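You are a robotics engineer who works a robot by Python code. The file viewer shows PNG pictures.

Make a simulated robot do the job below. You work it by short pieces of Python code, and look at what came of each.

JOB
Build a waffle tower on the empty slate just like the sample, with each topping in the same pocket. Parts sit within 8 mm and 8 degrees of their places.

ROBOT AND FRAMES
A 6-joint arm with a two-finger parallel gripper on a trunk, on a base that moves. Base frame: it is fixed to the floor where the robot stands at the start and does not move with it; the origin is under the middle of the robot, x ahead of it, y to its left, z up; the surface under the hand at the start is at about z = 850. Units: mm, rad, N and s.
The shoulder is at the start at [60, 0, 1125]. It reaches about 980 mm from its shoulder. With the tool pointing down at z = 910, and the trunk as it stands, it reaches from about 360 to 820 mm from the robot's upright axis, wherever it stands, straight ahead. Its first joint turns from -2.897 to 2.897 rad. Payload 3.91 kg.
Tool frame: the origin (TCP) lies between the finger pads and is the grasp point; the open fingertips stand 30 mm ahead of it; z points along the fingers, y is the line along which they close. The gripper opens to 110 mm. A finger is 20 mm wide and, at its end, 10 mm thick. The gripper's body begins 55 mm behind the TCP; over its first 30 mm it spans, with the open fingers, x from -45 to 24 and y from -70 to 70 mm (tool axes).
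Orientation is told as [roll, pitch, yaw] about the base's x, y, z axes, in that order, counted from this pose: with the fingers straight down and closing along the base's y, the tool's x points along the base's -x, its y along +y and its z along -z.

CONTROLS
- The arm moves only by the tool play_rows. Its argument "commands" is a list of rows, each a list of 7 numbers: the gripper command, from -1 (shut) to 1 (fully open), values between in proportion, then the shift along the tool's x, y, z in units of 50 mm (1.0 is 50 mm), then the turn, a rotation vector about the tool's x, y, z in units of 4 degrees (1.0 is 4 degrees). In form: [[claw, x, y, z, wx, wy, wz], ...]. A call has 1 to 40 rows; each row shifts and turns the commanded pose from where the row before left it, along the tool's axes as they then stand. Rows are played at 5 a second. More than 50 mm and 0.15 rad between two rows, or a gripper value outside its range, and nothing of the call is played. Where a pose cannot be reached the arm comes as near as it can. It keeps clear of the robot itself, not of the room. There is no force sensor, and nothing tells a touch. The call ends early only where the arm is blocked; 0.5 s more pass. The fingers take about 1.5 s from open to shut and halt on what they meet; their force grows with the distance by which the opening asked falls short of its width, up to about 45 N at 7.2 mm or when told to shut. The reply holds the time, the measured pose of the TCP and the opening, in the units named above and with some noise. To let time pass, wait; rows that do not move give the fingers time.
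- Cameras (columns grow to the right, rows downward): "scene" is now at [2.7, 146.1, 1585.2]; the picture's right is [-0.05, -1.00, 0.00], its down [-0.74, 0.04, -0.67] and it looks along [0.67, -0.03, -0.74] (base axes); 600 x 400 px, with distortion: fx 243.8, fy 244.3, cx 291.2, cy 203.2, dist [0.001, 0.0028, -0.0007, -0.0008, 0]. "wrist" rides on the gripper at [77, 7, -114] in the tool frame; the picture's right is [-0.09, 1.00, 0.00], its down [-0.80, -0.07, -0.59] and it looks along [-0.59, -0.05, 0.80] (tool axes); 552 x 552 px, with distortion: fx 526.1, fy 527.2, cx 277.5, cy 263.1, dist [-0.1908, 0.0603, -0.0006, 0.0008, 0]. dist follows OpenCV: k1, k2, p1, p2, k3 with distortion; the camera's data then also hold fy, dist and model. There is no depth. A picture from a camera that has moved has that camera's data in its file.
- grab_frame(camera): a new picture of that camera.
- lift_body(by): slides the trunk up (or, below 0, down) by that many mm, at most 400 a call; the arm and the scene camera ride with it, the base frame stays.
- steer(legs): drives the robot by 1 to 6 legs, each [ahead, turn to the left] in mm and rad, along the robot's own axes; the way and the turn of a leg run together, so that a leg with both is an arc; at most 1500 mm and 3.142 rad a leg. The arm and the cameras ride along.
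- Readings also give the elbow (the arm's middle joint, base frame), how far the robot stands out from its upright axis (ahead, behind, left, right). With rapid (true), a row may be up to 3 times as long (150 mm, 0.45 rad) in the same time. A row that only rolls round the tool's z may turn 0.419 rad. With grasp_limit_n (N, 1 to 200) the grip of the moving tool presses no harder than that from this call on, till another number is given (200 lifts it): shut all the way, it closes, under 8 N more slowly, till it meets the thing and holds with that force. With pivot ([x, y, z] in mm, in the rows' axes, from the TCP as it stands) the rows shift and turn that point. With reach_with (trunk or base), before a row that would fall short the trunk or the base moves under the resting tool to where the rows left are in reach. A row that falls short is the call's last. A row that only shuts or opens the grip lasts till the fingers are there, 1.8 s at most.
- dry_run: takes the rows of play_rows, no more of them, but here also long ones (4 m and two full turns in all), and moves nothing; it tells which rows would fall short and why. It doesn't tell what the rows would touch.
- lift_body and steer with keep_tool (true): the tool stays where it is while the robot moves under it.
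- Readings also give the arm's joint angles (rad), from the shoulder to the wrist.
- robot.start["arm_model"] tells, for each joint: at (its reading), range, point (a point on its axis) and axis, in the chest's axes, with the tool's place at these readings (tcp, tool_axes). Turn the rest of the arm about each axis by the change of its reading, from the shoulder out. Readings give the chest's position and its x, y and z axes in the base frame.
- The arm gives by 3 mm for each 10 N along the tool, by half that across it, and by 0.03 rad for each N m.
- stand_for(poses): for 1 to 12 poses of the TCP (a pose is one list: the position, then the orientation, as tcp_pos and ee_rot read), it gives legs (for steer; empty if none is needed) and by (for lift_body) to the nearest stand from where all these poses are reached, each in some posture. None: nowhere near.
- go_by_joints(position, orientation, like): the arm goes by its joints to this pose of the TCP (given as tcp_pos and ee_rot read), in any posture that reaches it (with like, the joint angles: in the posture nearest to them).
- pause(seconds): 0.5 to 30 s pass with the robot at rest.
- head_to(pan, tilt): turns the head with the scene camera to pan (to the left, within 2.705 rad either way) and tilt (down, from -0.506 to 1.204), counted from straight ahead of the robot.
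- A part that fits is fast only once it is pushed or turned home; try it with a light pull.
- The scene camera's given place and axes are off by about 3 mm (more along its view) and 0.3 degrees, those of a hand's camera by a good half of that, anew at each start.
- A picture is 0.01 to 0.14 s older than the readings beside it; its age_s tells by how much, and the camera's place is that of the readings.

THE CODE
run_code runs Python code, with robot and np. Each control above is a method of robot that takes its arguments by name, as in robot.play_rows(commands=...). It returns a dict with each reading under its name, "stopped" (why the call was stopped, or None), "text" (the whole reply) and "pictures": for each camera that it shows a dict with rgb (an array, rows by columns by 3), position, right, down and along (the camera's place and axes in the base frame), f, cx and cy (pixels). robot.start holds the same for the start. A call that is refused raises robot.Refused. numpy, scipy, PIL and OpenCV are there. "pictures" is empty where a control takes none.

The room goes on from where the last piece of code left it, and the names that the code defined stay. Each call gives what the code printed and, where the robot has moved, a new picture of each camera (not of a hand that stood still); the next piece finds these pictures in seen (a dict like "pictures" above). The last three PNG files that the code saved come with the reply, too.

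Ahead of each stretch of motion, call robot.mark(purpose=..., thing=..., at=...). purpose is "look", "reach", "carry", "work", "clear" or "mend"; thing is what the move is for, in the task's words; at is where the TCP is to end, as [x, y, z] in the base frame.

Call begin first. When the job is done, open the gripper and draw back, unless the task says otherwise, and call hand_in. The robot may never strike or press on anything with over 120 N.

Request:
begin()

```text
The code runs in /workdir/runs/start0.
t: 0.0
tcp_pos: [413.2, 6.6, 1096.3]
ee_rot: [-0.001, 0.002, 0.0]
finger_gap: 109.9
joint angles: [-0.017, 0.045, 0.0, 2.267, 0.0, 0.829, 0.017]
elbow: [115.3, -0.2, 1521.9]
trunk travel left (down, up): [-550.0, 60.0]
robot x, y, heading: [3.9, -1.1, 0.0]
stands out: [461.0, 260.0, 263.0, 263.0]
chest position: [0.7, -0.4, 1124.7]
chest axes: [[1.0, 0.0, -0.0001], [0.0, 1.0, 0.0], [0.0001, 0.0, 1.0]]
head pan, tilt: [-0.051, 0.831]
at 0 s; pictures: scene, wrist
```

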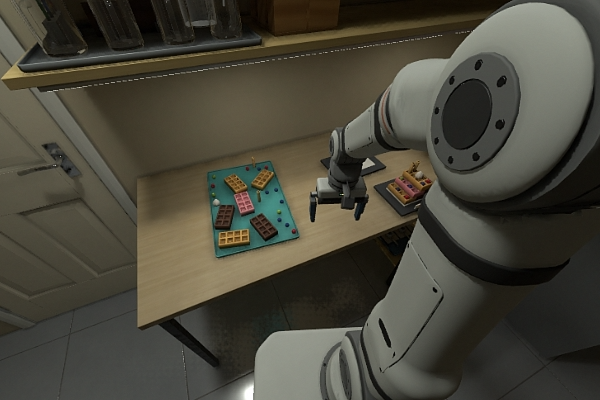

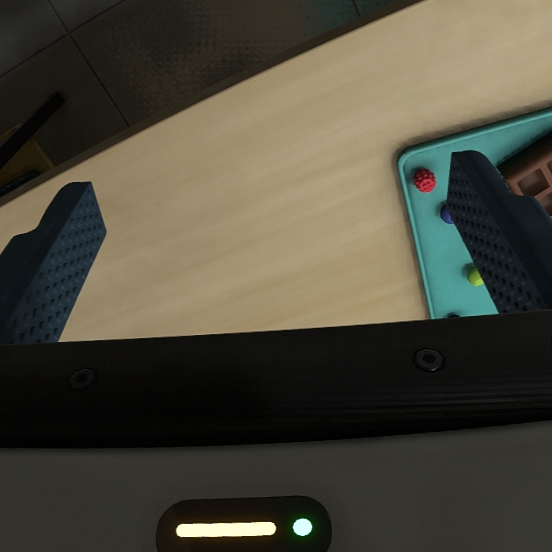

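```python
import numpy as np, cv2
from PIL import Image
s=robot.start
for k,v in s.items():
    if k not in('pictures',): print(k, v)
for c,p in s['pictures'].items():
    print(c,{k:(v if k!='rgb' else v.shape) for k,v in p.items()})
im=Image.fromarray(s['pictures']['scene']['rgb'])
im.crop((190,140,330,270)).resize((1120,1040),Image.LANCZOS).save('a.png')
im.crop((310,130,450,240)).resize((1120,880),Image.LANCZOS).save('b.png')
```

```text
stopped None
text t: 0.0
tcp_pos: [413.2, 6.6, 1096.3]
ee_rot: [-0.001, 0.002, 0.0]
finger_gap: 109.9
joint angles: [-0.017, 0.045, 0.0, 2.267, 0.0, 0.829, 0.017]
elbow: [115.3, -0.2, 1521.9]
trunk travel left (down, up): [-550.0, 60.0]
robot x, y, heading: [3.9, -1.1, 0.0]
stands out: [461.0, 260.0, 263.0, 263.0]
chest position: [0.7, -0.4, 1124.7]
chest axes: [[1.0, 0.0, -0.0001], [0.0, 1.0, 0.0], [0.0001, 0.0, 1.0]]
head pan, tilt: [-0.051, 0.831]
t 0.0
tcp_pos [413.2, 6.6, 1096.3]
ee_rot [-0.001, 0.002, 0.0]
finger_gap 109.9
joint angles [-0.017, 0.045, 0.0, 2.267, 0.0, 0.829, 0.017]
elbow [115.3, -0.2, 1521.9]
trunk travel left (down, up) [-550.0, 60.0]
robot x, y, heading [3.9, -1.1, 0.0]
stands out [461.0, 260.0, 263.0, 263.0]
chest position [0.7, -0.4, 1124.7]
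chest axes [[1.0, 0.0, -0.0001], [0.0, 1.0, 0.0], [0.0001, 0.0, 1.0]]
head pan, tilt [-0.051, 0.831]
arm_model {'at': [-0.01815, 0.04485, 0.0, 2.26701, -0.00017, 0.82973, 0.01798], 'range': [[-2.86234, 2.86234], [-1.46608, 2.05949], [0.0, 0.0], [0.03491, 2.56563], [-2.86234, 2.86234], [-2.00713, 2.00713], [-3.00197, 3.00197]], 'point': [[59.9, 0.0, -159.8], [59.9, 0.0, 0.2], [65.3, 0.1, 120.0], [115.6, 1.0, 398.1], [228.4, 3.0, 346.0], [414.0, 6.4, 176.2], [414.0, 6.4, 106.2]], 'axis': [[0.0001, 0.0, -1.0], [-0.0181, 0.9998, 0.0], [0.0, 0.0, 0.0], [-0.0181, 0.9998, 0.0], [0.7377, 0.0134, -0.675], [-0.0181, 0.9998, 0.0], [0.0001, 0.0, -1.0]], 'slides': [False, False, False, False, False, False, False], 'tcp': [414.0, 6.4, -28.8], 'tool_axes': [[-1.0, -0.0001, -0.0001], [-0.0001, 1.0, 0.0], [0.0001, 0.0, -1.0]]}
scene {'position': array([   2.7,  146.1, 1585.2]), 'right': array([-0.0498, -0.9988,  0.    ]), 'down': array([-0.7375,  0.0367, -0.6743]), 'along': array([ 0.6735, -0.0336, -0.7384]), 'f': 243.8, 'cx': 291.2, 'cy': 203.2, 'fy': 244.3, 'dist': array([ 0.001 ,  0.0028, -0.0007, -0.0008,  0.    ]), 'model': 'radial', 'age_s': 0.037, 'rgb': (400, 600, 3)}
wrist {'position': array([ 336.9,   13.9, 1210.4]), 'right': array([0.0879, 0.9961, 0.0013]), 'down': array([ 0.8003, -0.0714,  0.5954]), 'along': array([ 0.5931, -0.0513, -0.8034]), 'f': 526.1, 'cx': 277.5, 'cy': 263.1, 'fy': 527.2, 'dist': array([-0.1908,  0.0603, -0.0006,  0.0008,  0.    ]), 'model': 'radial', 'age_s': 0.045, 'rgb': (552, 552, 3)}
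at 0 s; pictures: a.png, b.png
```

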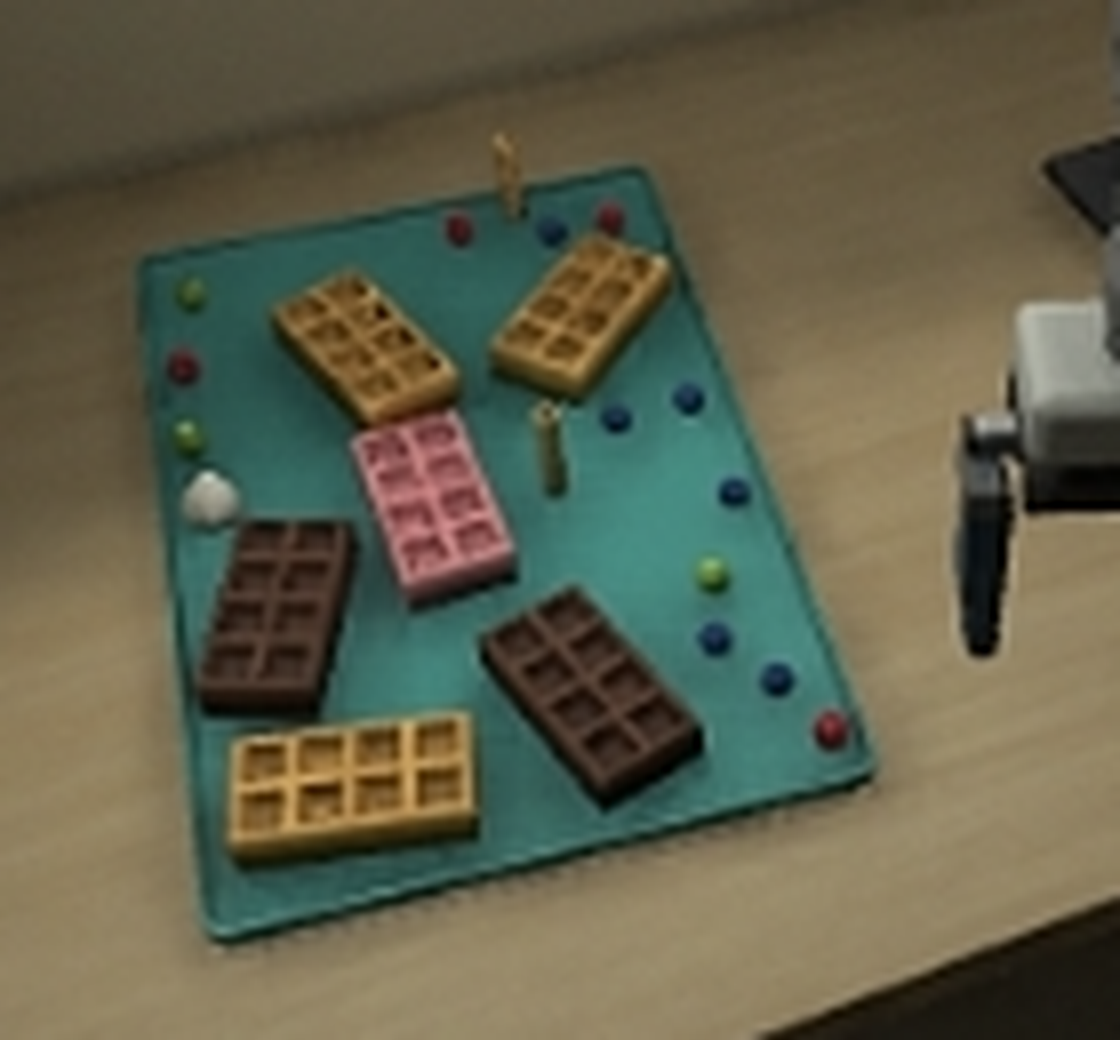

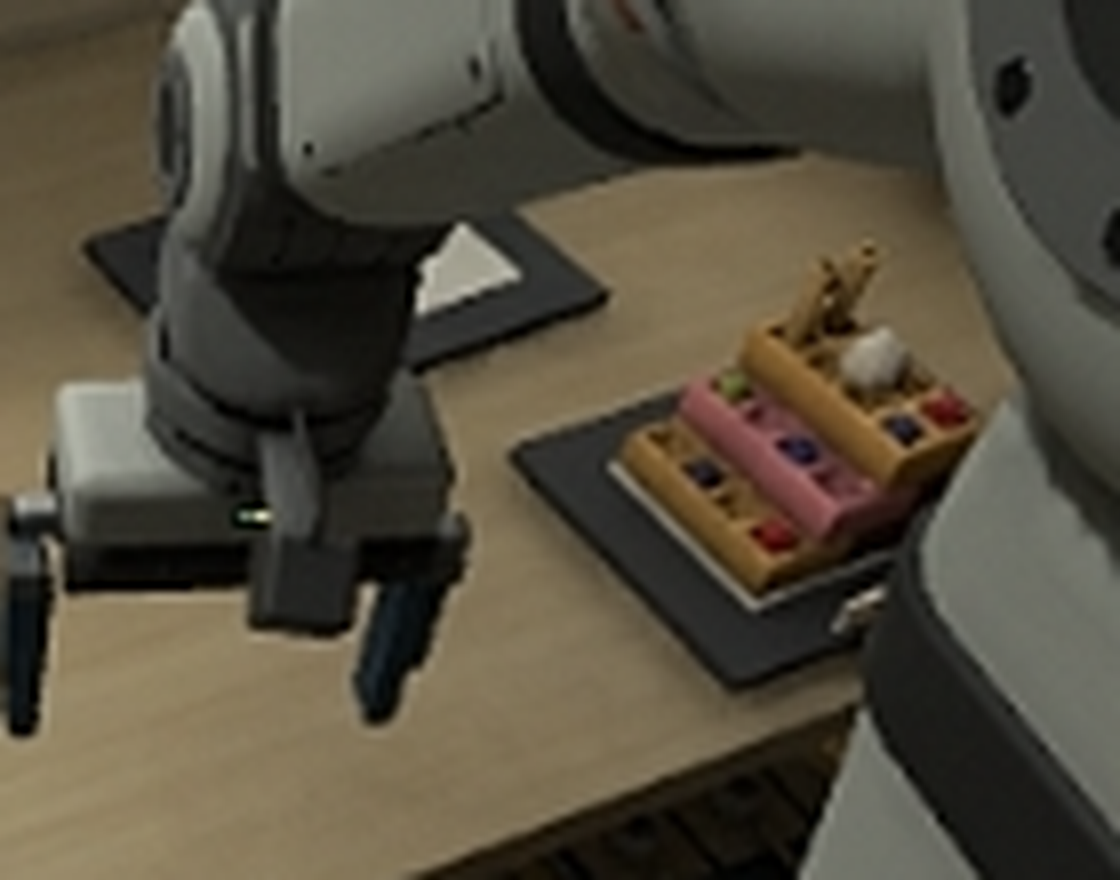

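```python
from scipy.spatial.transform import Rotation as Rot
def K_(p): return np.array([[p['f'],0,p['cx']],[0,p['fy'],p['cy']],[0,0,1.]])
def Rc(p): return np.array([p['right'],p['down'],p['along']]).T
def ray(p,uv):
    uv=np.array(uv,float).reshape(-1,1,2)
    n=cv2.undistortPointsIter(uv,K_(p),np.array(p['dist']),None,None,(cv2.TERM_CRITERIA_COUNT|cv2.TERM_CRITERIA_EPS,50,1e-9)).reshape(-1,2)
    d=np.c_[n,np.ones(len(n))]@Rc(p).T
    return d/np.linalg.norm(d,axis=1)[:,None]
def onz(p,uv,z):
    d=ray(p,uv); o=np.array(p['position'])
    t=(z-o[2])/d[:,2]
    return o+d*t[:,None]
def proj(p,X):
    X=np.array(X,float).reshape(-1,3)
    c=(X-p['position'])@Rc(p)
    uv,_=cv2.projectPoints(c,np.zeros(3),np.zeros(3),K_(p),np.array(p['dist']))
    return uv.reshape(-1,2)
def ortho(p,x0,x1,y0,y1,z,s=2):
    # top view: up=+x, left=+y
    xs=np.arange(x1,x0,-1/s); ys=np.arange(y1,y0,-1/s)
    Y,X=np.meshgrid(ys,xs)
    P=np.stack([X,Y,np.full_like(X,z)],-1).reshape(-1,3)
    uv=proj(p,P).reshape(X.shape+(2,)).astype(np.float32)
    return cv2.remap(p['rgb'],uv[...,0],uv[...,1],cv2.INTER_CUBIC)
def grid(img,x0,x1,y0,y1,s,step=50):
    img=img.copy()
    for x in range(int(np.ceil(x0/step))*step,int(x1),step):
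        r=int(round((x1-x)*s)); cv2.line(img,(0,r),(12,r),(255,255,0),1); cv2.putText(img,str(x),(14,r+4),0,0.4,(255,255,0),1)
        for y in range(int(np.ceil(y0/step))*step,int(y1),step):
            c=int(round((y1-y)*s)); cv2.drawMarker(img,(c,r),(255,255,255),cv2.MARKER_CROSS,5,1)
    for y in range(int(np.ceil(y0/step))*step,int(y1),step):
        c=int(round((y1-y)*s)); cv2.line(img,(c,0),(c,12),(255,255,0),1); cv2.putText(img,str(y),(c-12,24),0,0.4,(255,255,0),1)
    return img
def save(img,n): Image.fromarray(img).save(n)
S0=s['pictures']['scene']; W0=s['pictures']['wrist']
save(grid(ortho(S0,250,1150,-700,700,850,1),250,1150,-700,700,1,100),'a.png')
print(onz(S0,[(138,328),(137,179),(380,233)],850))
print(onz(S0,[(217,258),(300,237),(271,160),(207,172)],855))
print(onz(S0,[(374,187),(402,216),(320,161),(386,167)],855))
print(onz(W0,[(425,180)],862),onz(S0,[(190+830/8-.5,140+730/8-.5)],862))
```

```text
[[ 225.76333048  561.02606135  850.        ]
 [ 853.53591441  794.8377507   850.        ]
 [ 509.02947344 -206.1346203   850.        ]]
[[432.1211951  374.589209   855.        ]
 [502.79933418  89.38780843 855.        ]
 [955.45265335 196.33889838 855.        ]
 [880.95188202 488.85406441 855.        ]]
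[[ 745.22035011 -249.0784345   855.        ]
 [ 580.25930404 -312.46743912  855.        ]
 [ 936.03241103  -39.33790418  855.        ]
 [ 875.59619077 -342.8858635   855.        ]]
[[526.73248602 108.80799853 862.        ]] [[526.49513831 112.47303471 862.        ]]
at 0 s; pictures: a.png
```

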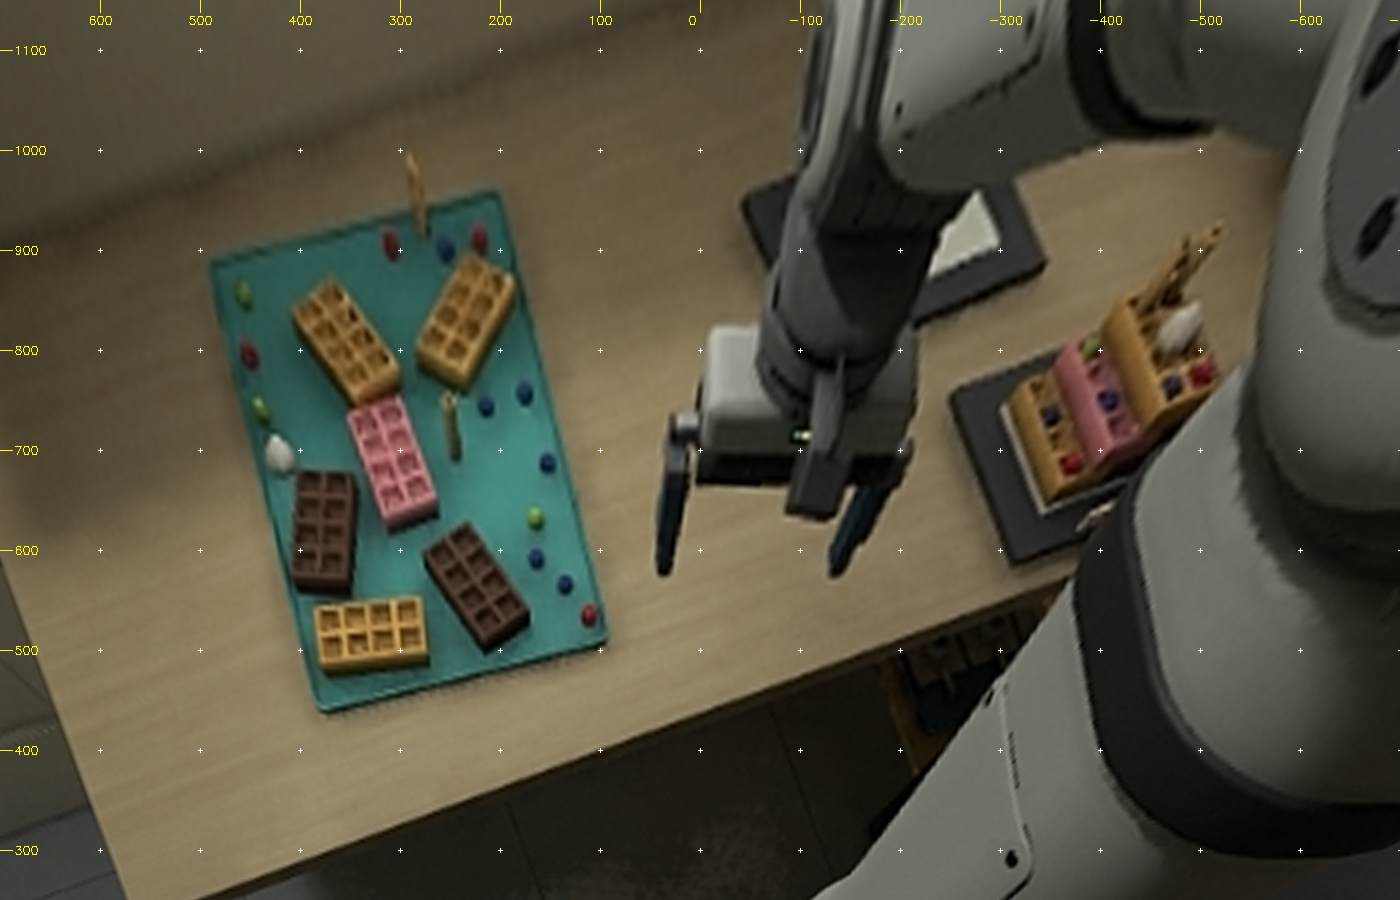

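```python
im=Image.fromarray(S0['rgb'])
a=np.clip((np.array(im.resize((1500,1000),Image.LANCZOS))/255.)**0.6*255,0,255).astype(np.uint8)
save(a,'a.png')
th=np.radians(20.3); nT=np.array([np.cos(th),np.sin(th),0]); lT=np.array([-np.sin(th),np.cos(th),0])
for uv in [(12,89),(2,78),(250,56),(440,27)]:
    for z in (1200,1250,1300,1350,1400):
        P=onz(S0,[uv],z)[0]; print(uv,z,round(P@nT),round(P@lT))
for z in (200,300,400,500,600):
    print(z,onz(S0,[(275,331),(360,328),(255,360)],z).round())
print(robot.stand_for(poses=[[900,-190,900,0,0,0.35],[920,280,880,0,0,0.35],[515,330,880,0,0,0.35],[860,455,880,0,0,0.35]])['text'])
```

```text
(12, 89) 1200 1297 715
(12, 89) 1250 1135 640
(12, 89) 1300 974 565
(12, 89) 1350 813 490
(12, 89) 1400 651 415
(2, 78) 1200 1433 780
(2, 78) 1250 1254 697
(2, 78) 1300 1075 613
(2, 78) 1350 896 530
(2, 78) 1400 716 446
(250, 56) 1200 1319 -193
(250, 56) 1250 1155 -151
(250, 56) 1300 990 -108
(250, 56) 1350 826 -65
(250, 56) 1400 662 -22
(440, 27) 1200 1370 -1432
(440, 27) 1250 1199 -1228
(440, 27) 1300 1028 -1025
(440, 27) 1350 857 -821
(440, 27) 1400 686 -618
200 [[ 372.  212.  200.]
 [ 364. -234.  200.]
 [ 248.  309.  200.]]
300 [[ 345.  207.  300.]
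 [ 338. -206.  300.]
 [ 230.  297.  300.]]
400 [[ 319.  202.  400.]
 [ 312. -179.  400.]
 [ 213.  286.  400.]]
500 [[ 292.  198.  500.]
 [ 286. -152.  500.]
 [ 195.  274.  500.]]
600 [[ 265.  193.  600.]
 [ 259. -124.  600.]
 [ 177.  262.  600.]]
legs: [[0.0, 0.197], [382.4, 0.0], [0.0, -0.197]]
by: -200.0
at 0 s; pictures: scene, wrist, a.png
```

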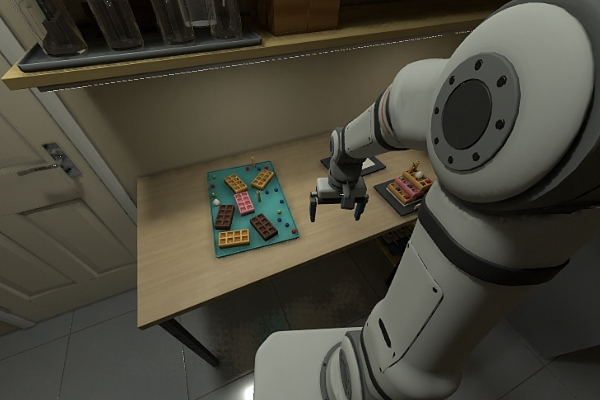

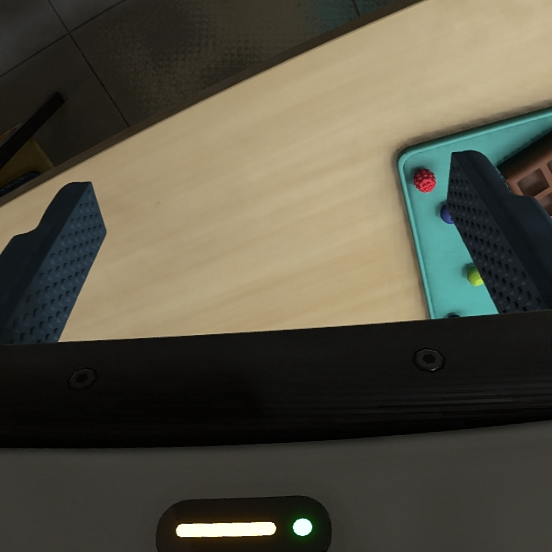

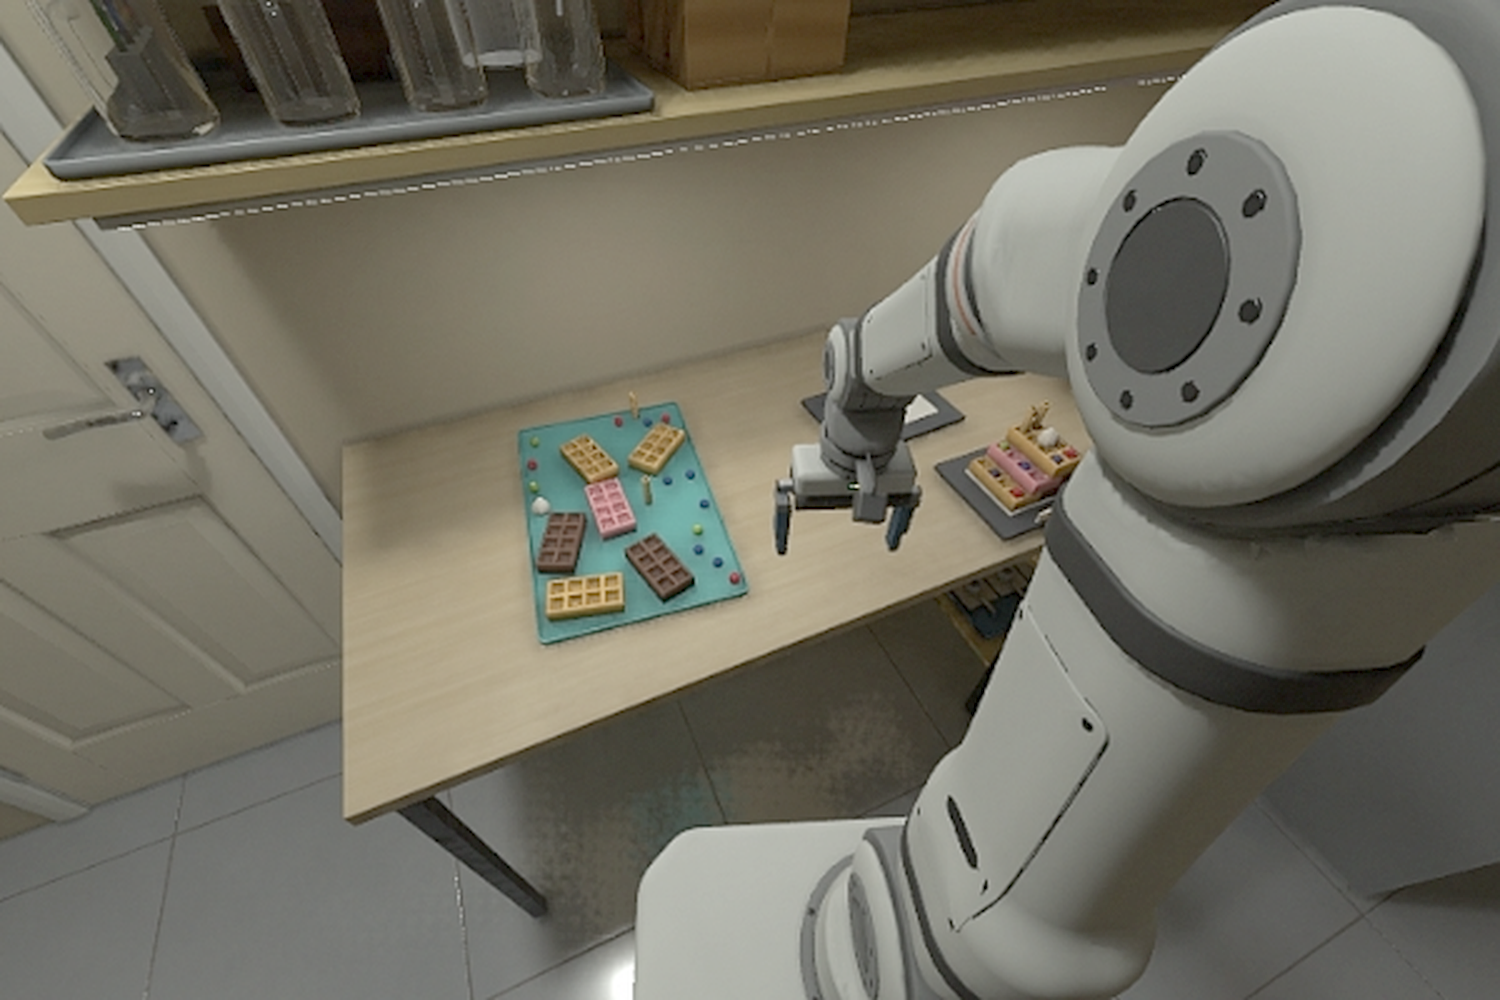

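```python
robot.mark(purpose="look",thing="room between the robot and the table",at=[413,7,1096])
r=robot.head_to(pan=-0.05,tilt=1.2)
print(r['text'])
S1=robot.grab_frame(camera='scene')['pictures']['scene']
print({k:v for k,v in S1.items() if k!='rgb'})
def bright(rgb,sc=2.5,g=0.6):
    im=Image.fromarray(rgb); im=im.resize((int(im.width*sc),int(im.height*sc)),Image.LANCZOS)
    return np.clip((np.array(im)/255.)**g*255,0,255).astype(np.uint8)
save(bright(S1['rgb']),'a.png')
```

```text
t: 1.2
tcp_pos: [413.2, 6.6, 1096.3]
ee_rot: [-0.001, 0.002, 0.0]
finger_gap: 109.9
joint angles: [-0.017, 0.045, 0.0, 2.267, 0.0, 0.829, 0.017]
elbow: [115.3, -0.2, 1521.9]
trunk travel left (down, up): [-550.0, 60.0]
robot x, y, heading: [3.9, -1.1, 0.0]
stands out: [461.0, 260.0, 263.0, 263.0]
chest position: [0.7, -0.4, 1124.7]
chest axes: [[1.0, 0.0, -0.0001], [0.0, 1.0, 0.0], [0.0001, 0.0, 1.0]]
head pan, tilt: [-0.051, 1.199]
{'position': array([ -20.5,  147.2, 1560.1]), 'right': array([-0.0498, -0.9988,  0.    ]), 'down': array([-0.9306,  0.0463, -0.3632]), 'along': array([ 0.3628, -0.0181, -0.9317]), 'f': 243.8, 'cx': 291.2, 'cy': 203.2, 'fy': 244.3, 'dist': array([ 0.001 ,  0.0028, -0.0007, -0.0008,  0.    ]), 'model': 'radial', 'age_s': 0.051}
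at 1 s; pictures: scene, wrist, a.png
```

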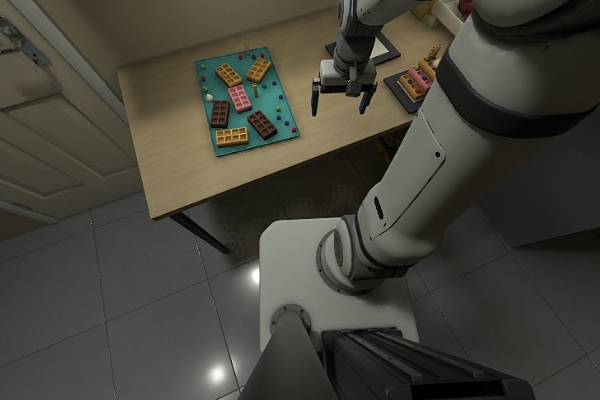

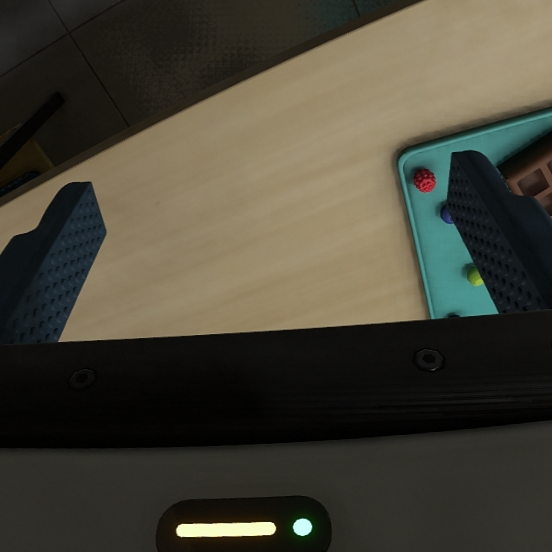

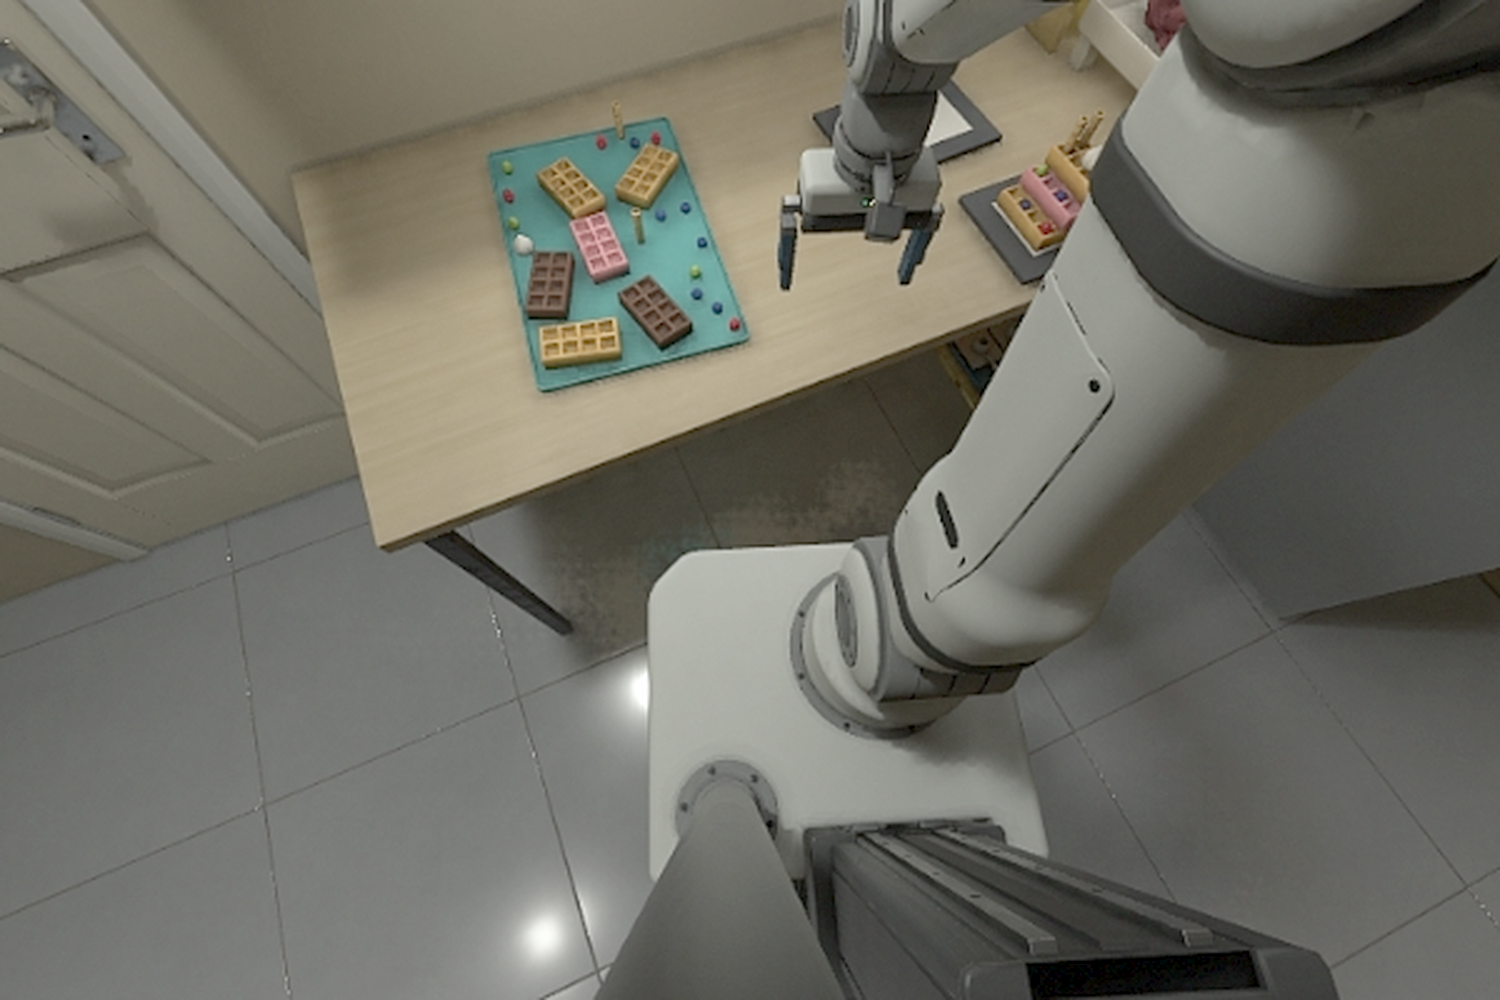

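```python
def nl(P): P=np.atleast_2d(P); return np.c_[P@nT,P@lT,P[:,2]].round()
for z in (940,965):
    print(z,onz(S1,np.array([(690,552),(850,545),(650,595),(652,870),(1045,850),(790,650),(880,737)])/2.5,z).round())
print('table',nl(onz(S1,np.array([(380,545),(1015,310),(700,425),(293,175),(840,20)])/2.5,850)))
print('leg',nl(onz(S1,np.array([(568,632),(1280,620),(1499,568),(1185,500)])/2.5,0)))
print('rack',nl(onz(S0,np.array([(970,712)])/2.5,0)))
for z in (0,200,400,600): print(nl(onz(S1,np.array([(940,355),(975,405)])/2.5,z)))
print('right thing',nl(onz(S1,np.array([(1075,68),(1050,52)])/2.5,850)))
save(grid(ortho(S1,250,1150,-700,700,850,1),250,1150,-700,700,1,100),'a.png')
```

```text
940 [[ 173.  178.  940.]
 [ 172.    7.  940.]
 [ 129.  221.  940.]
 [-119.  219.  940.]
 [-121. -133.  940.]
 [  66.   81.  940.]
 [ -20.    2.  940.]]
965 [[ 165.  177.  965.]
 [ 164.   13.  965.]
 [ 123.  218.  965.]
 [-115.  217.  965.]
 [-117. -121.  965.]
 [  62.   83.  965.]
 [ -20.    8.  965.]]
table [[ 409.  445.  850.]
 [ 404. -461.  850.]
 [ 409.   24.  850.]
 [1073.  446.  850.]
 [1075. -522.  850.]]
leg [[  440.   413.     0.]
 [ -249. -1273.     0.]
 [ -364. -1892.    -0.]
 [  116. -1264.     0.]]
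rack [[ 442. -741.    0.]]
[[ 796. -884.    0.]
 [ 603. -890.    0.]]
[[ 698. -752.  200.]
 [ 530. -757.  200.]]
[[ 600. -620.  400.]
 [ 457. -624.  400.]]
[[ 502. -488.  600.]
 [ 384. -492.  600.]]
right thing [[ 800. -837.  850.]
 [ 852. -821.  850.]]
at 1 s; pictures: a.png
```

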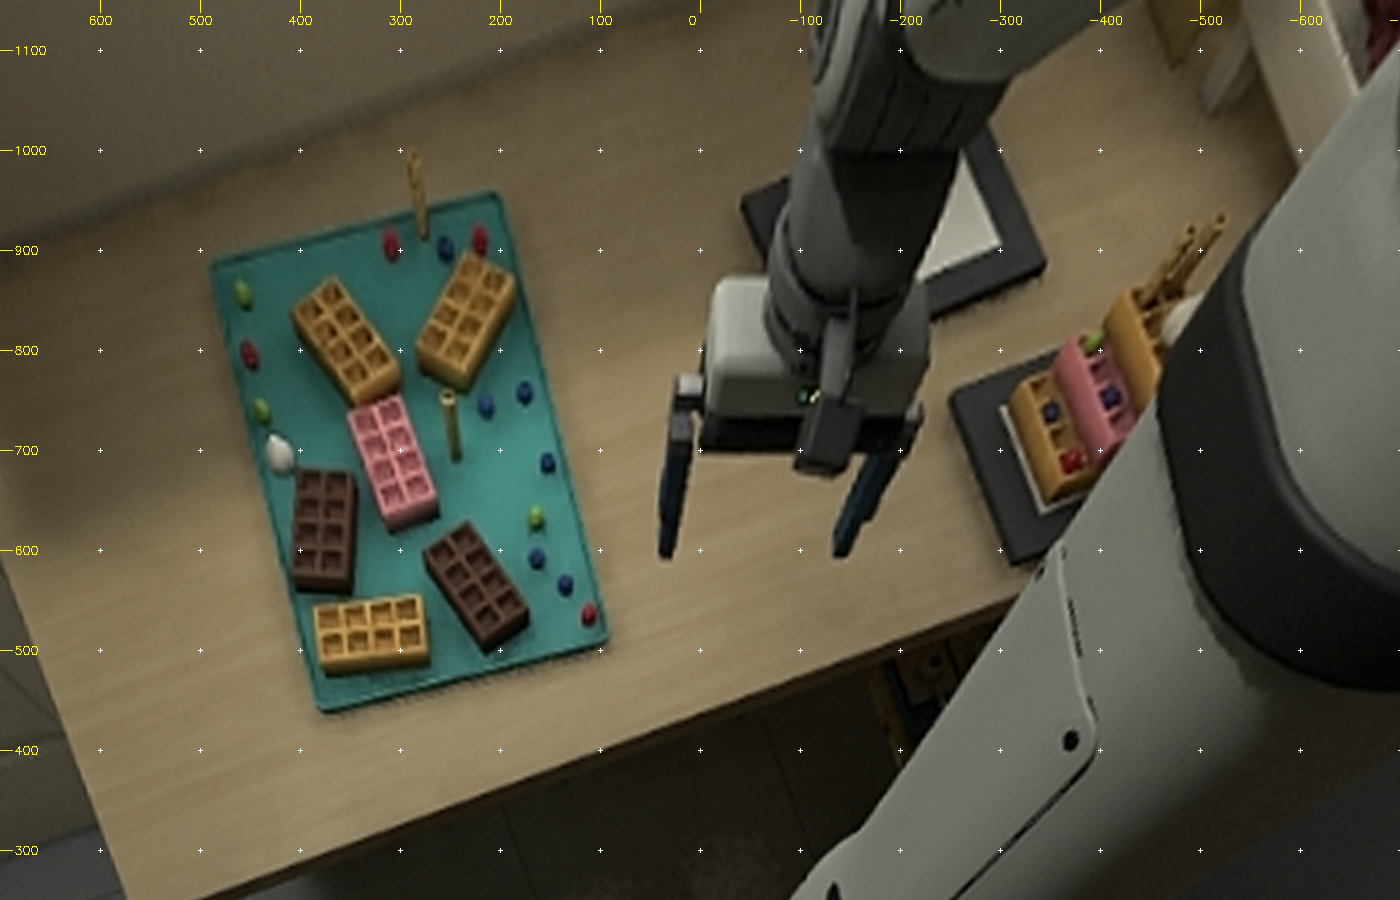

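```python
robot.mark(purpose="reach",thing="stand at the table, between the tray and the empty slate",at=[620,125,1096])
r=robot.steer(legs=[[0,-0.55],[243,0.904]])
print(r['text'])
r=robot.head_to(pan=-0.35,tilt=0.87)
S2=robot.grab_frame(camera='scene')['pictures']['scene']
W2=robot.grab_frame(camera='wrist')['pictures']['wrist']
save(bright(S2['rgb']),'a.png')
save(grid(ortho(S2,350,1150,-700,600,850,1),350,1150,-700,600,1,100),'b.png')
```

```text
t: 6.2
tcp_pos: [626.1, 107.3, 1095.4]
ee_rot: [-0.001, -0.003, 0.353]
finger_gap: 109.9
joint angles: [-0.017, 0.044, 0.0, 2.269, -0.002, 0.826, 0.014]
elbow: [347.9, 1.4, 1521.5]
trunk travel left (down, up): [-550.0, 60.0]
robot x, y, heading: [241.3, -40.1, 0.349]
stands out: [460.0, 260.0, 263.0, 263.0]
chest position: [237.2, -38.7, 1124.9]
chest axes: [[0.9402, 0.3405, 0.0], [-0.3405, 0.9402, 0.0001], [0.0, -0.0001, 1.0]]
head pan, tilt: [-0.051, 1.199]
at 7 s; pictures: scene, wrist, a.png, b.png
```

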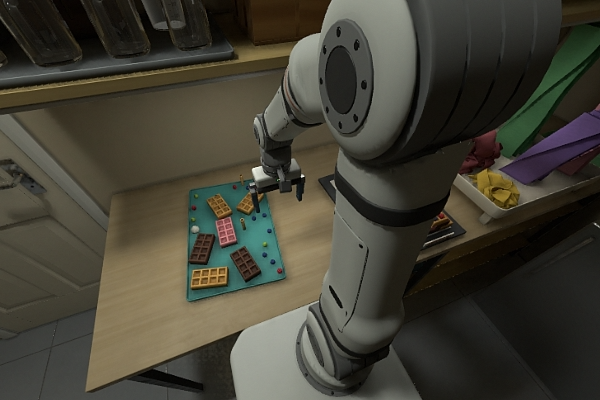

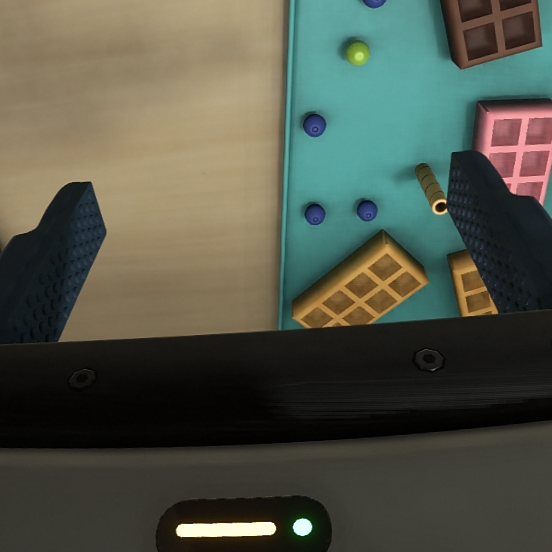

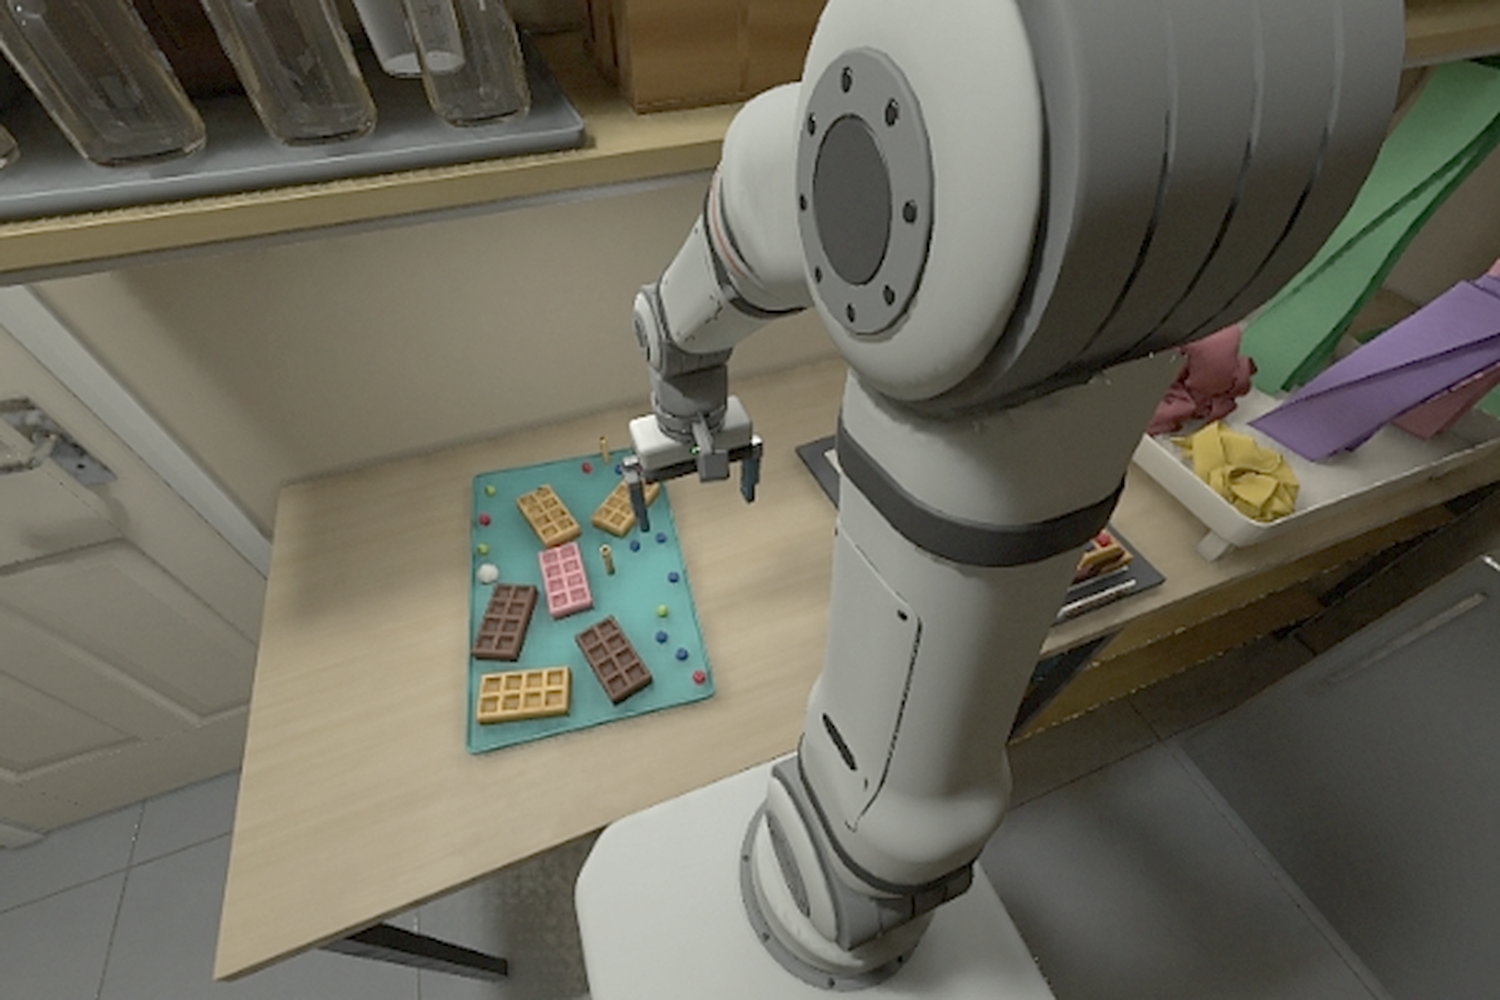

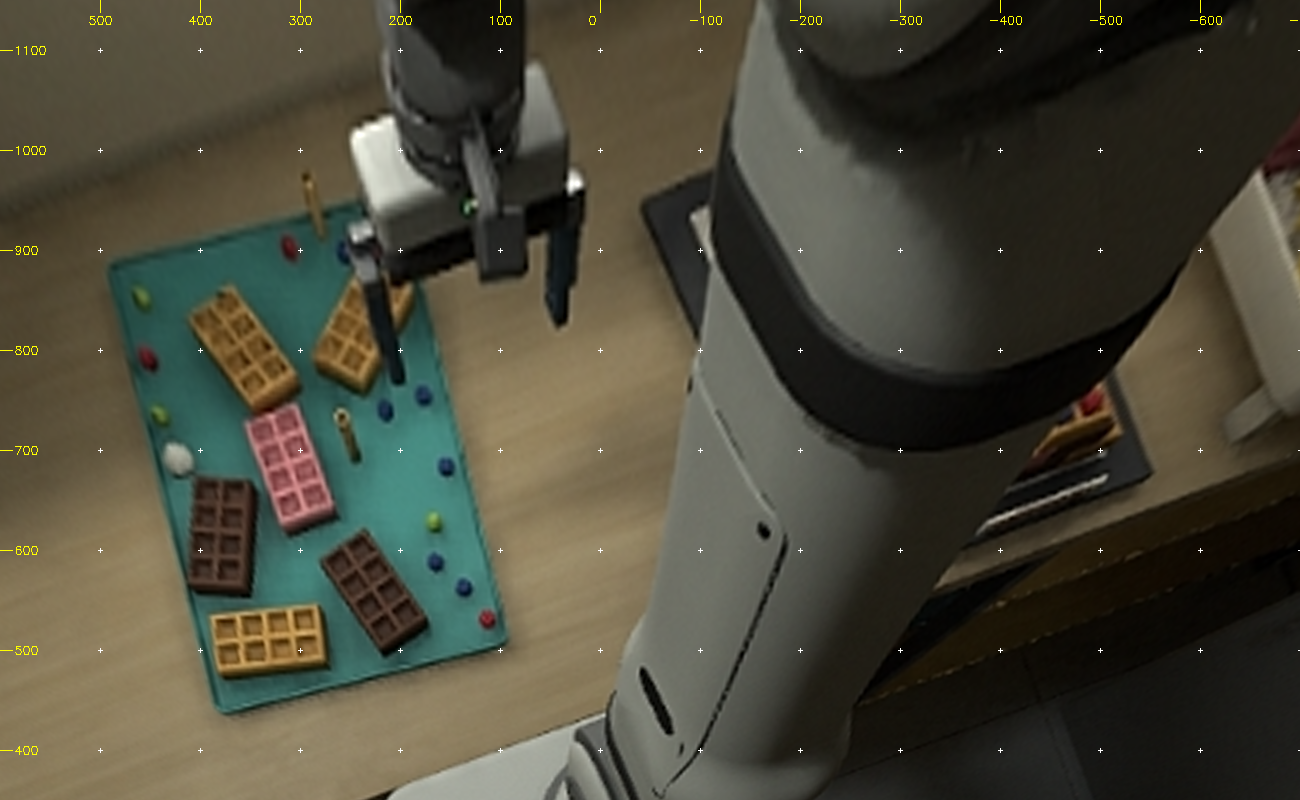

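```python
def tri(obs):
    A=np.zeros((3,3)); b=np.zeros(3)
    L=[]
    for p,uv in obs:
        d=ray(p,[uv])[0]; o=np.array(p['position']); M=np.eye(3)-np.outer(d,d); A+=M; b+=M@o; L.append((M,o))
    X=np.linalg.solve(A,b)
    return X,[round(float(np.linalg.norm(M@(X-o))),1) for M,o in L]
for a,b in [((655,105),(583,140)),((685,90),(638,112))]:
    X,e=tri([(S0,np.array(a)/2.5),(S2,np.array(b)/2.5)]); print(nl(X),e)
R0=np.diag([-1.,1,-1])
def Rof(e): return Rot.from_euler('xyz',e).as_matrix()@R0
def eof(R): return Rot.from_matrix(R@R0.T).as_euler('xyz')
def Ryt(yaw_deg,tilt_deg=0,roll_deg=0):
    # tilt>0: fingers point forward (along yaw direction); roll>0: fingers point to the left
    return Rot.from_euler('xyz',np.radians([roll_deg,-tilt_deg,yaw_deg])).as_matrix()@R0
class St: pass
st=St(); st.p=np.array(r['tcp_pos'],float); st.R=Rof(r['ee_rot']); st.g=1.0; st.r=r
def G(gap): return float(np.clip(gap/55.-1,-1,1))
def plan(wps,v=220.,w=0.65,acc=600.,vend=None,p0=None,R0_=None,g0=None):
    """wps: list of (pos,R or None,gap or None,blend radius[,vmax]); gives rows and poses"""
    P=[st.p.copy() if p0 is None else np.array(p0,float)]; Rs=[st.R.copy() if R0_ is None else R0_]; Gs=[st.g if g0 is None else g0]; B=[0]; V=[v]
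    for wp in wps:
        P.append(np.array(wp[0],float)); Rs.append(Rs[-1] if wp[1] is None else wp[1]); Gs.append(Gs[-1] if wp[2] is None else G(wp[2])); B.append(wp[3] if len(wp)>3 else 0); V.append(wp[4] if len(wp)>4 else v)
    n=len(P)-1
    L=[max(np.linalg.norm(P[i+1]-P[i]),1e-6) for i in range(n)]
    def lin(u):
        i=min(int(u),n-1); return P[i]+(P[i+1]-P[i])*(u-i)
    us=np.linspace(0,n,n*400+1); pos=[]
    for u in us:
        q=lin(u); k=int(round(u))
        if 0<k<n and B[k]>0:
            a=min(B[k]/L[k-1],0.5); b=min(B[k]/L[k],0.5)
            if -a<u-k<b:
                t=(u-k+a)/(2*a) if u<k else 0.5+(u-k)/(2*b)
                q=(1-t)**2*lin(k-a)+2*t*(1-t)*P[k]+t*t*lin(k+b)
        pos.append(q)
    pos=np.array(pos)
    rv=[Rot.from_matrix(Rs[i].T@Rs[i+1]).as_rotvec() for i in range(n)]
    idx=np.minimum(((us[:-1]+us[1:])/2).astype(int),n-1)
    dp=np.linalg.norm(np.diff(pos,axis=0),axis=1); da=np.array([np.linalg.norm(rv[i]) for i in idx])/400
    ds=np.maximum(np.maximum(dp,da*v/w),1e-6)
    vm=np.r_[[V[i+1] for i in idx],0.]; vm[0]=0
    for k in range(1,n):
        if B[k]==0: vm[k*400]=min(vm[k*400],40)
    for i in range(1,len(vm)): vm[i]=min(vm[i],np.sqrt(vm[i-1]**2+2*acc*ds[i-1]))
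    for i in range(len(vm)-2,-1,-1): vm[i]=min(vm[i],np.sqrt(vm[i+1]**2+2*acc*ds[i]))
    T=np.r_[0,np.cumsum(2*ds/(vm[:-1]+vm[1:]+1e-9))]
    N=max(1,int(np.ceil(T[-1]/0.2)))
    rows=[];poses=[]; pp=P[0]; RR=Rs[0]
    for t in np.linspace(0,T[-1],N+1)[1:]:
        u=np.interp(t,T,us); q=np.array([np.interp(t,T,pos[:,j]) for j in range(3)])
        i=min(int(u),n-1); R=Rs[i]@Rot.from_rotvec(rv[i]*(u-i)).as_matrix(); g=Gs[i]+(Gs[i+1]-Gs[i])*min(1,(u-i)*1.5)
        rows.append([float(g)]+list(map(float,RR.T@(q-pp)/50))+list(map(float,Rot.from_matrix(RR.T@R).as_rotvec()/np.radians(4))))
        poses.append((q,R,g)); pp=q; RR=R
    return rows,poses
def rep(r):
    e=np.array(r['tcp_pos'])-st.p; a=Rot.from_matrix(Rof(r['ee_rot'])@st.R.T).as_rotvec()
    print('t',r['t'],'tcp',r['tcp_pos'],'rot',r['ee_rot'],'gap',r['finger_gap'],'err',e.round(1),np.degrees(a).round(2),'stopped',r['stopped'],'q',r['joint angles'],'chest z',r['chest position'][2])
def play(rows,poses,**kw):
    for i in range(0,len(rows),40):
        r=robot.play_rows(commands=rows[i:i+40],**kw)
        st.p,st.R,st.g=poses[min(i+40,len(rows))-1]; st.r=r
        rep(r)
        if r['stopped']:
            print(r['text']); st.p=np.array(r['tcp_pos'],float); st.R=Rof(r['ee_rot']); raise RuntimeError('stopped')
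    return r
def dry(wps,**kw):
    rows,poses=plan(wps,**kw); d=robot.dry_run(commands=rows[:40]); print(len(rows),d['text']); return d
def go(wps,lim=None,**kw):
    rows,poses=plan(wps,**kw)
    return play(rows,poses,**({} if lim is None else {'grasp_limit_n':lim}))
def shot(c='wrist'): return robot.grab_frame(camera=c)['pictures'][c]
Rw=Rof(robot.start['ee_rot']); camT=Rw.T@(W0['position']-np.array(robot.start['tcp_pos'])); camR=Rw.T@Rc(W0)
print(camT,camR)
def simcam(p,R):
    q=dict(W0); M=R@camR; q['position']=np.array(p)+R@camT; q['right'],q['down'],q['along']=M.T; return q
sc=np.array([726,-410,890.])
d22=np.array([np.cos(np.radians(22)),np.sin(np.radians(22)),0]); l22=np.array([-d22[1],d22[0],0])
pts=[sc+a*d22+b*l22+[0,0,c] for a,b,c in [(-60,95,-30),(-60,-95,-30),(60,95,-30),(60,-95,-30),(45,0,90),(-110,0,-35)]]
for p,R in [((690,-425,1070),Ryt(25,0)),((705,-415,1075),Ryt(25,-8))]:
    print(proj(simcam(p,R),pts).round())
dry([((760,-120,1085),None,None,150),((705,-415,1075),Ryt(25,-8),None)])
```

```text
[[ 721.  -72. 1409.]] [0.4, 0.4]
[[ 815. -138. 1394.]] [0.3, 0.3]
[  76.52804725    7.1860492  -113.95441493] [[-0.08789722 -0.7991076  -0.59470561]
 [ 0.99609803 -0.07199696 -0.05049776]
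 [-0.0024719  -0.59692771  0.80226309]]
[[436.   6.]
 [116.  18.]
 [417. 184.]
 [147. 193.]
 [283. 278.]
 [272. -84.]]
[[427.  24.]
 [120.  36.]
 [415. 205.]
 [145. 213.]
 [276. 276.]
 [269. -60.]]
15 every row is in reach
at 7 s; pictures: scene, wrist
```

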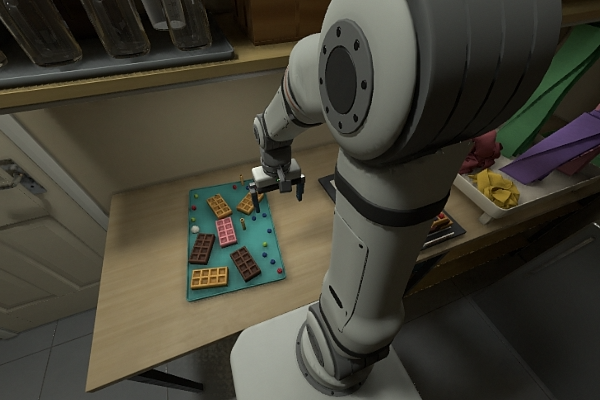

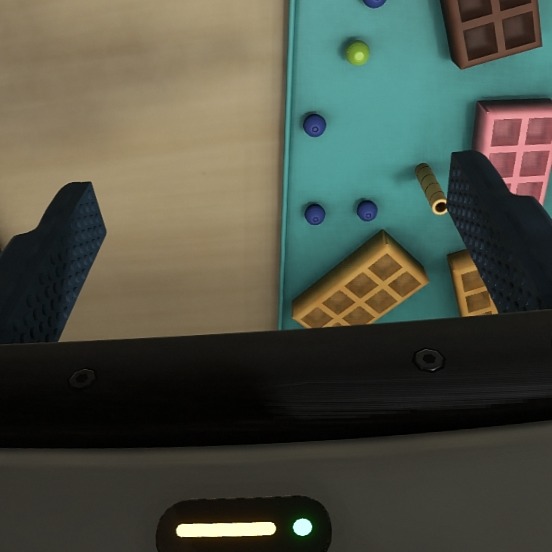

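```python
robot.mark(purpose="look",thing="sample waffle tower",at=[668,-420,1075])
go([((700,-150,1085),Ryt(22,-2),None,150),((668,-420,1075),Ryt(25,-4),None)])
WA=shot(); SA=shot('scene')
save(bright(WA['rgb'],2,0.8),'a.png'); save(bright(SA['rgb']),'b.png')
```

```text
t 10.8 tcp [668.1, -419.5, 1076.8] rot [-0.001, 0.069, 0.434] gap 109.9 err [0.1 0.5 1.8] [-0.03 -0.07 -0.13] stopped None q [1.145, 0.501, 0.0, 1.669, -0.077, 0.997, -1.189] chest z 1124.9
at 11 s; pictures: scene, wrist, a.png, b.png
```

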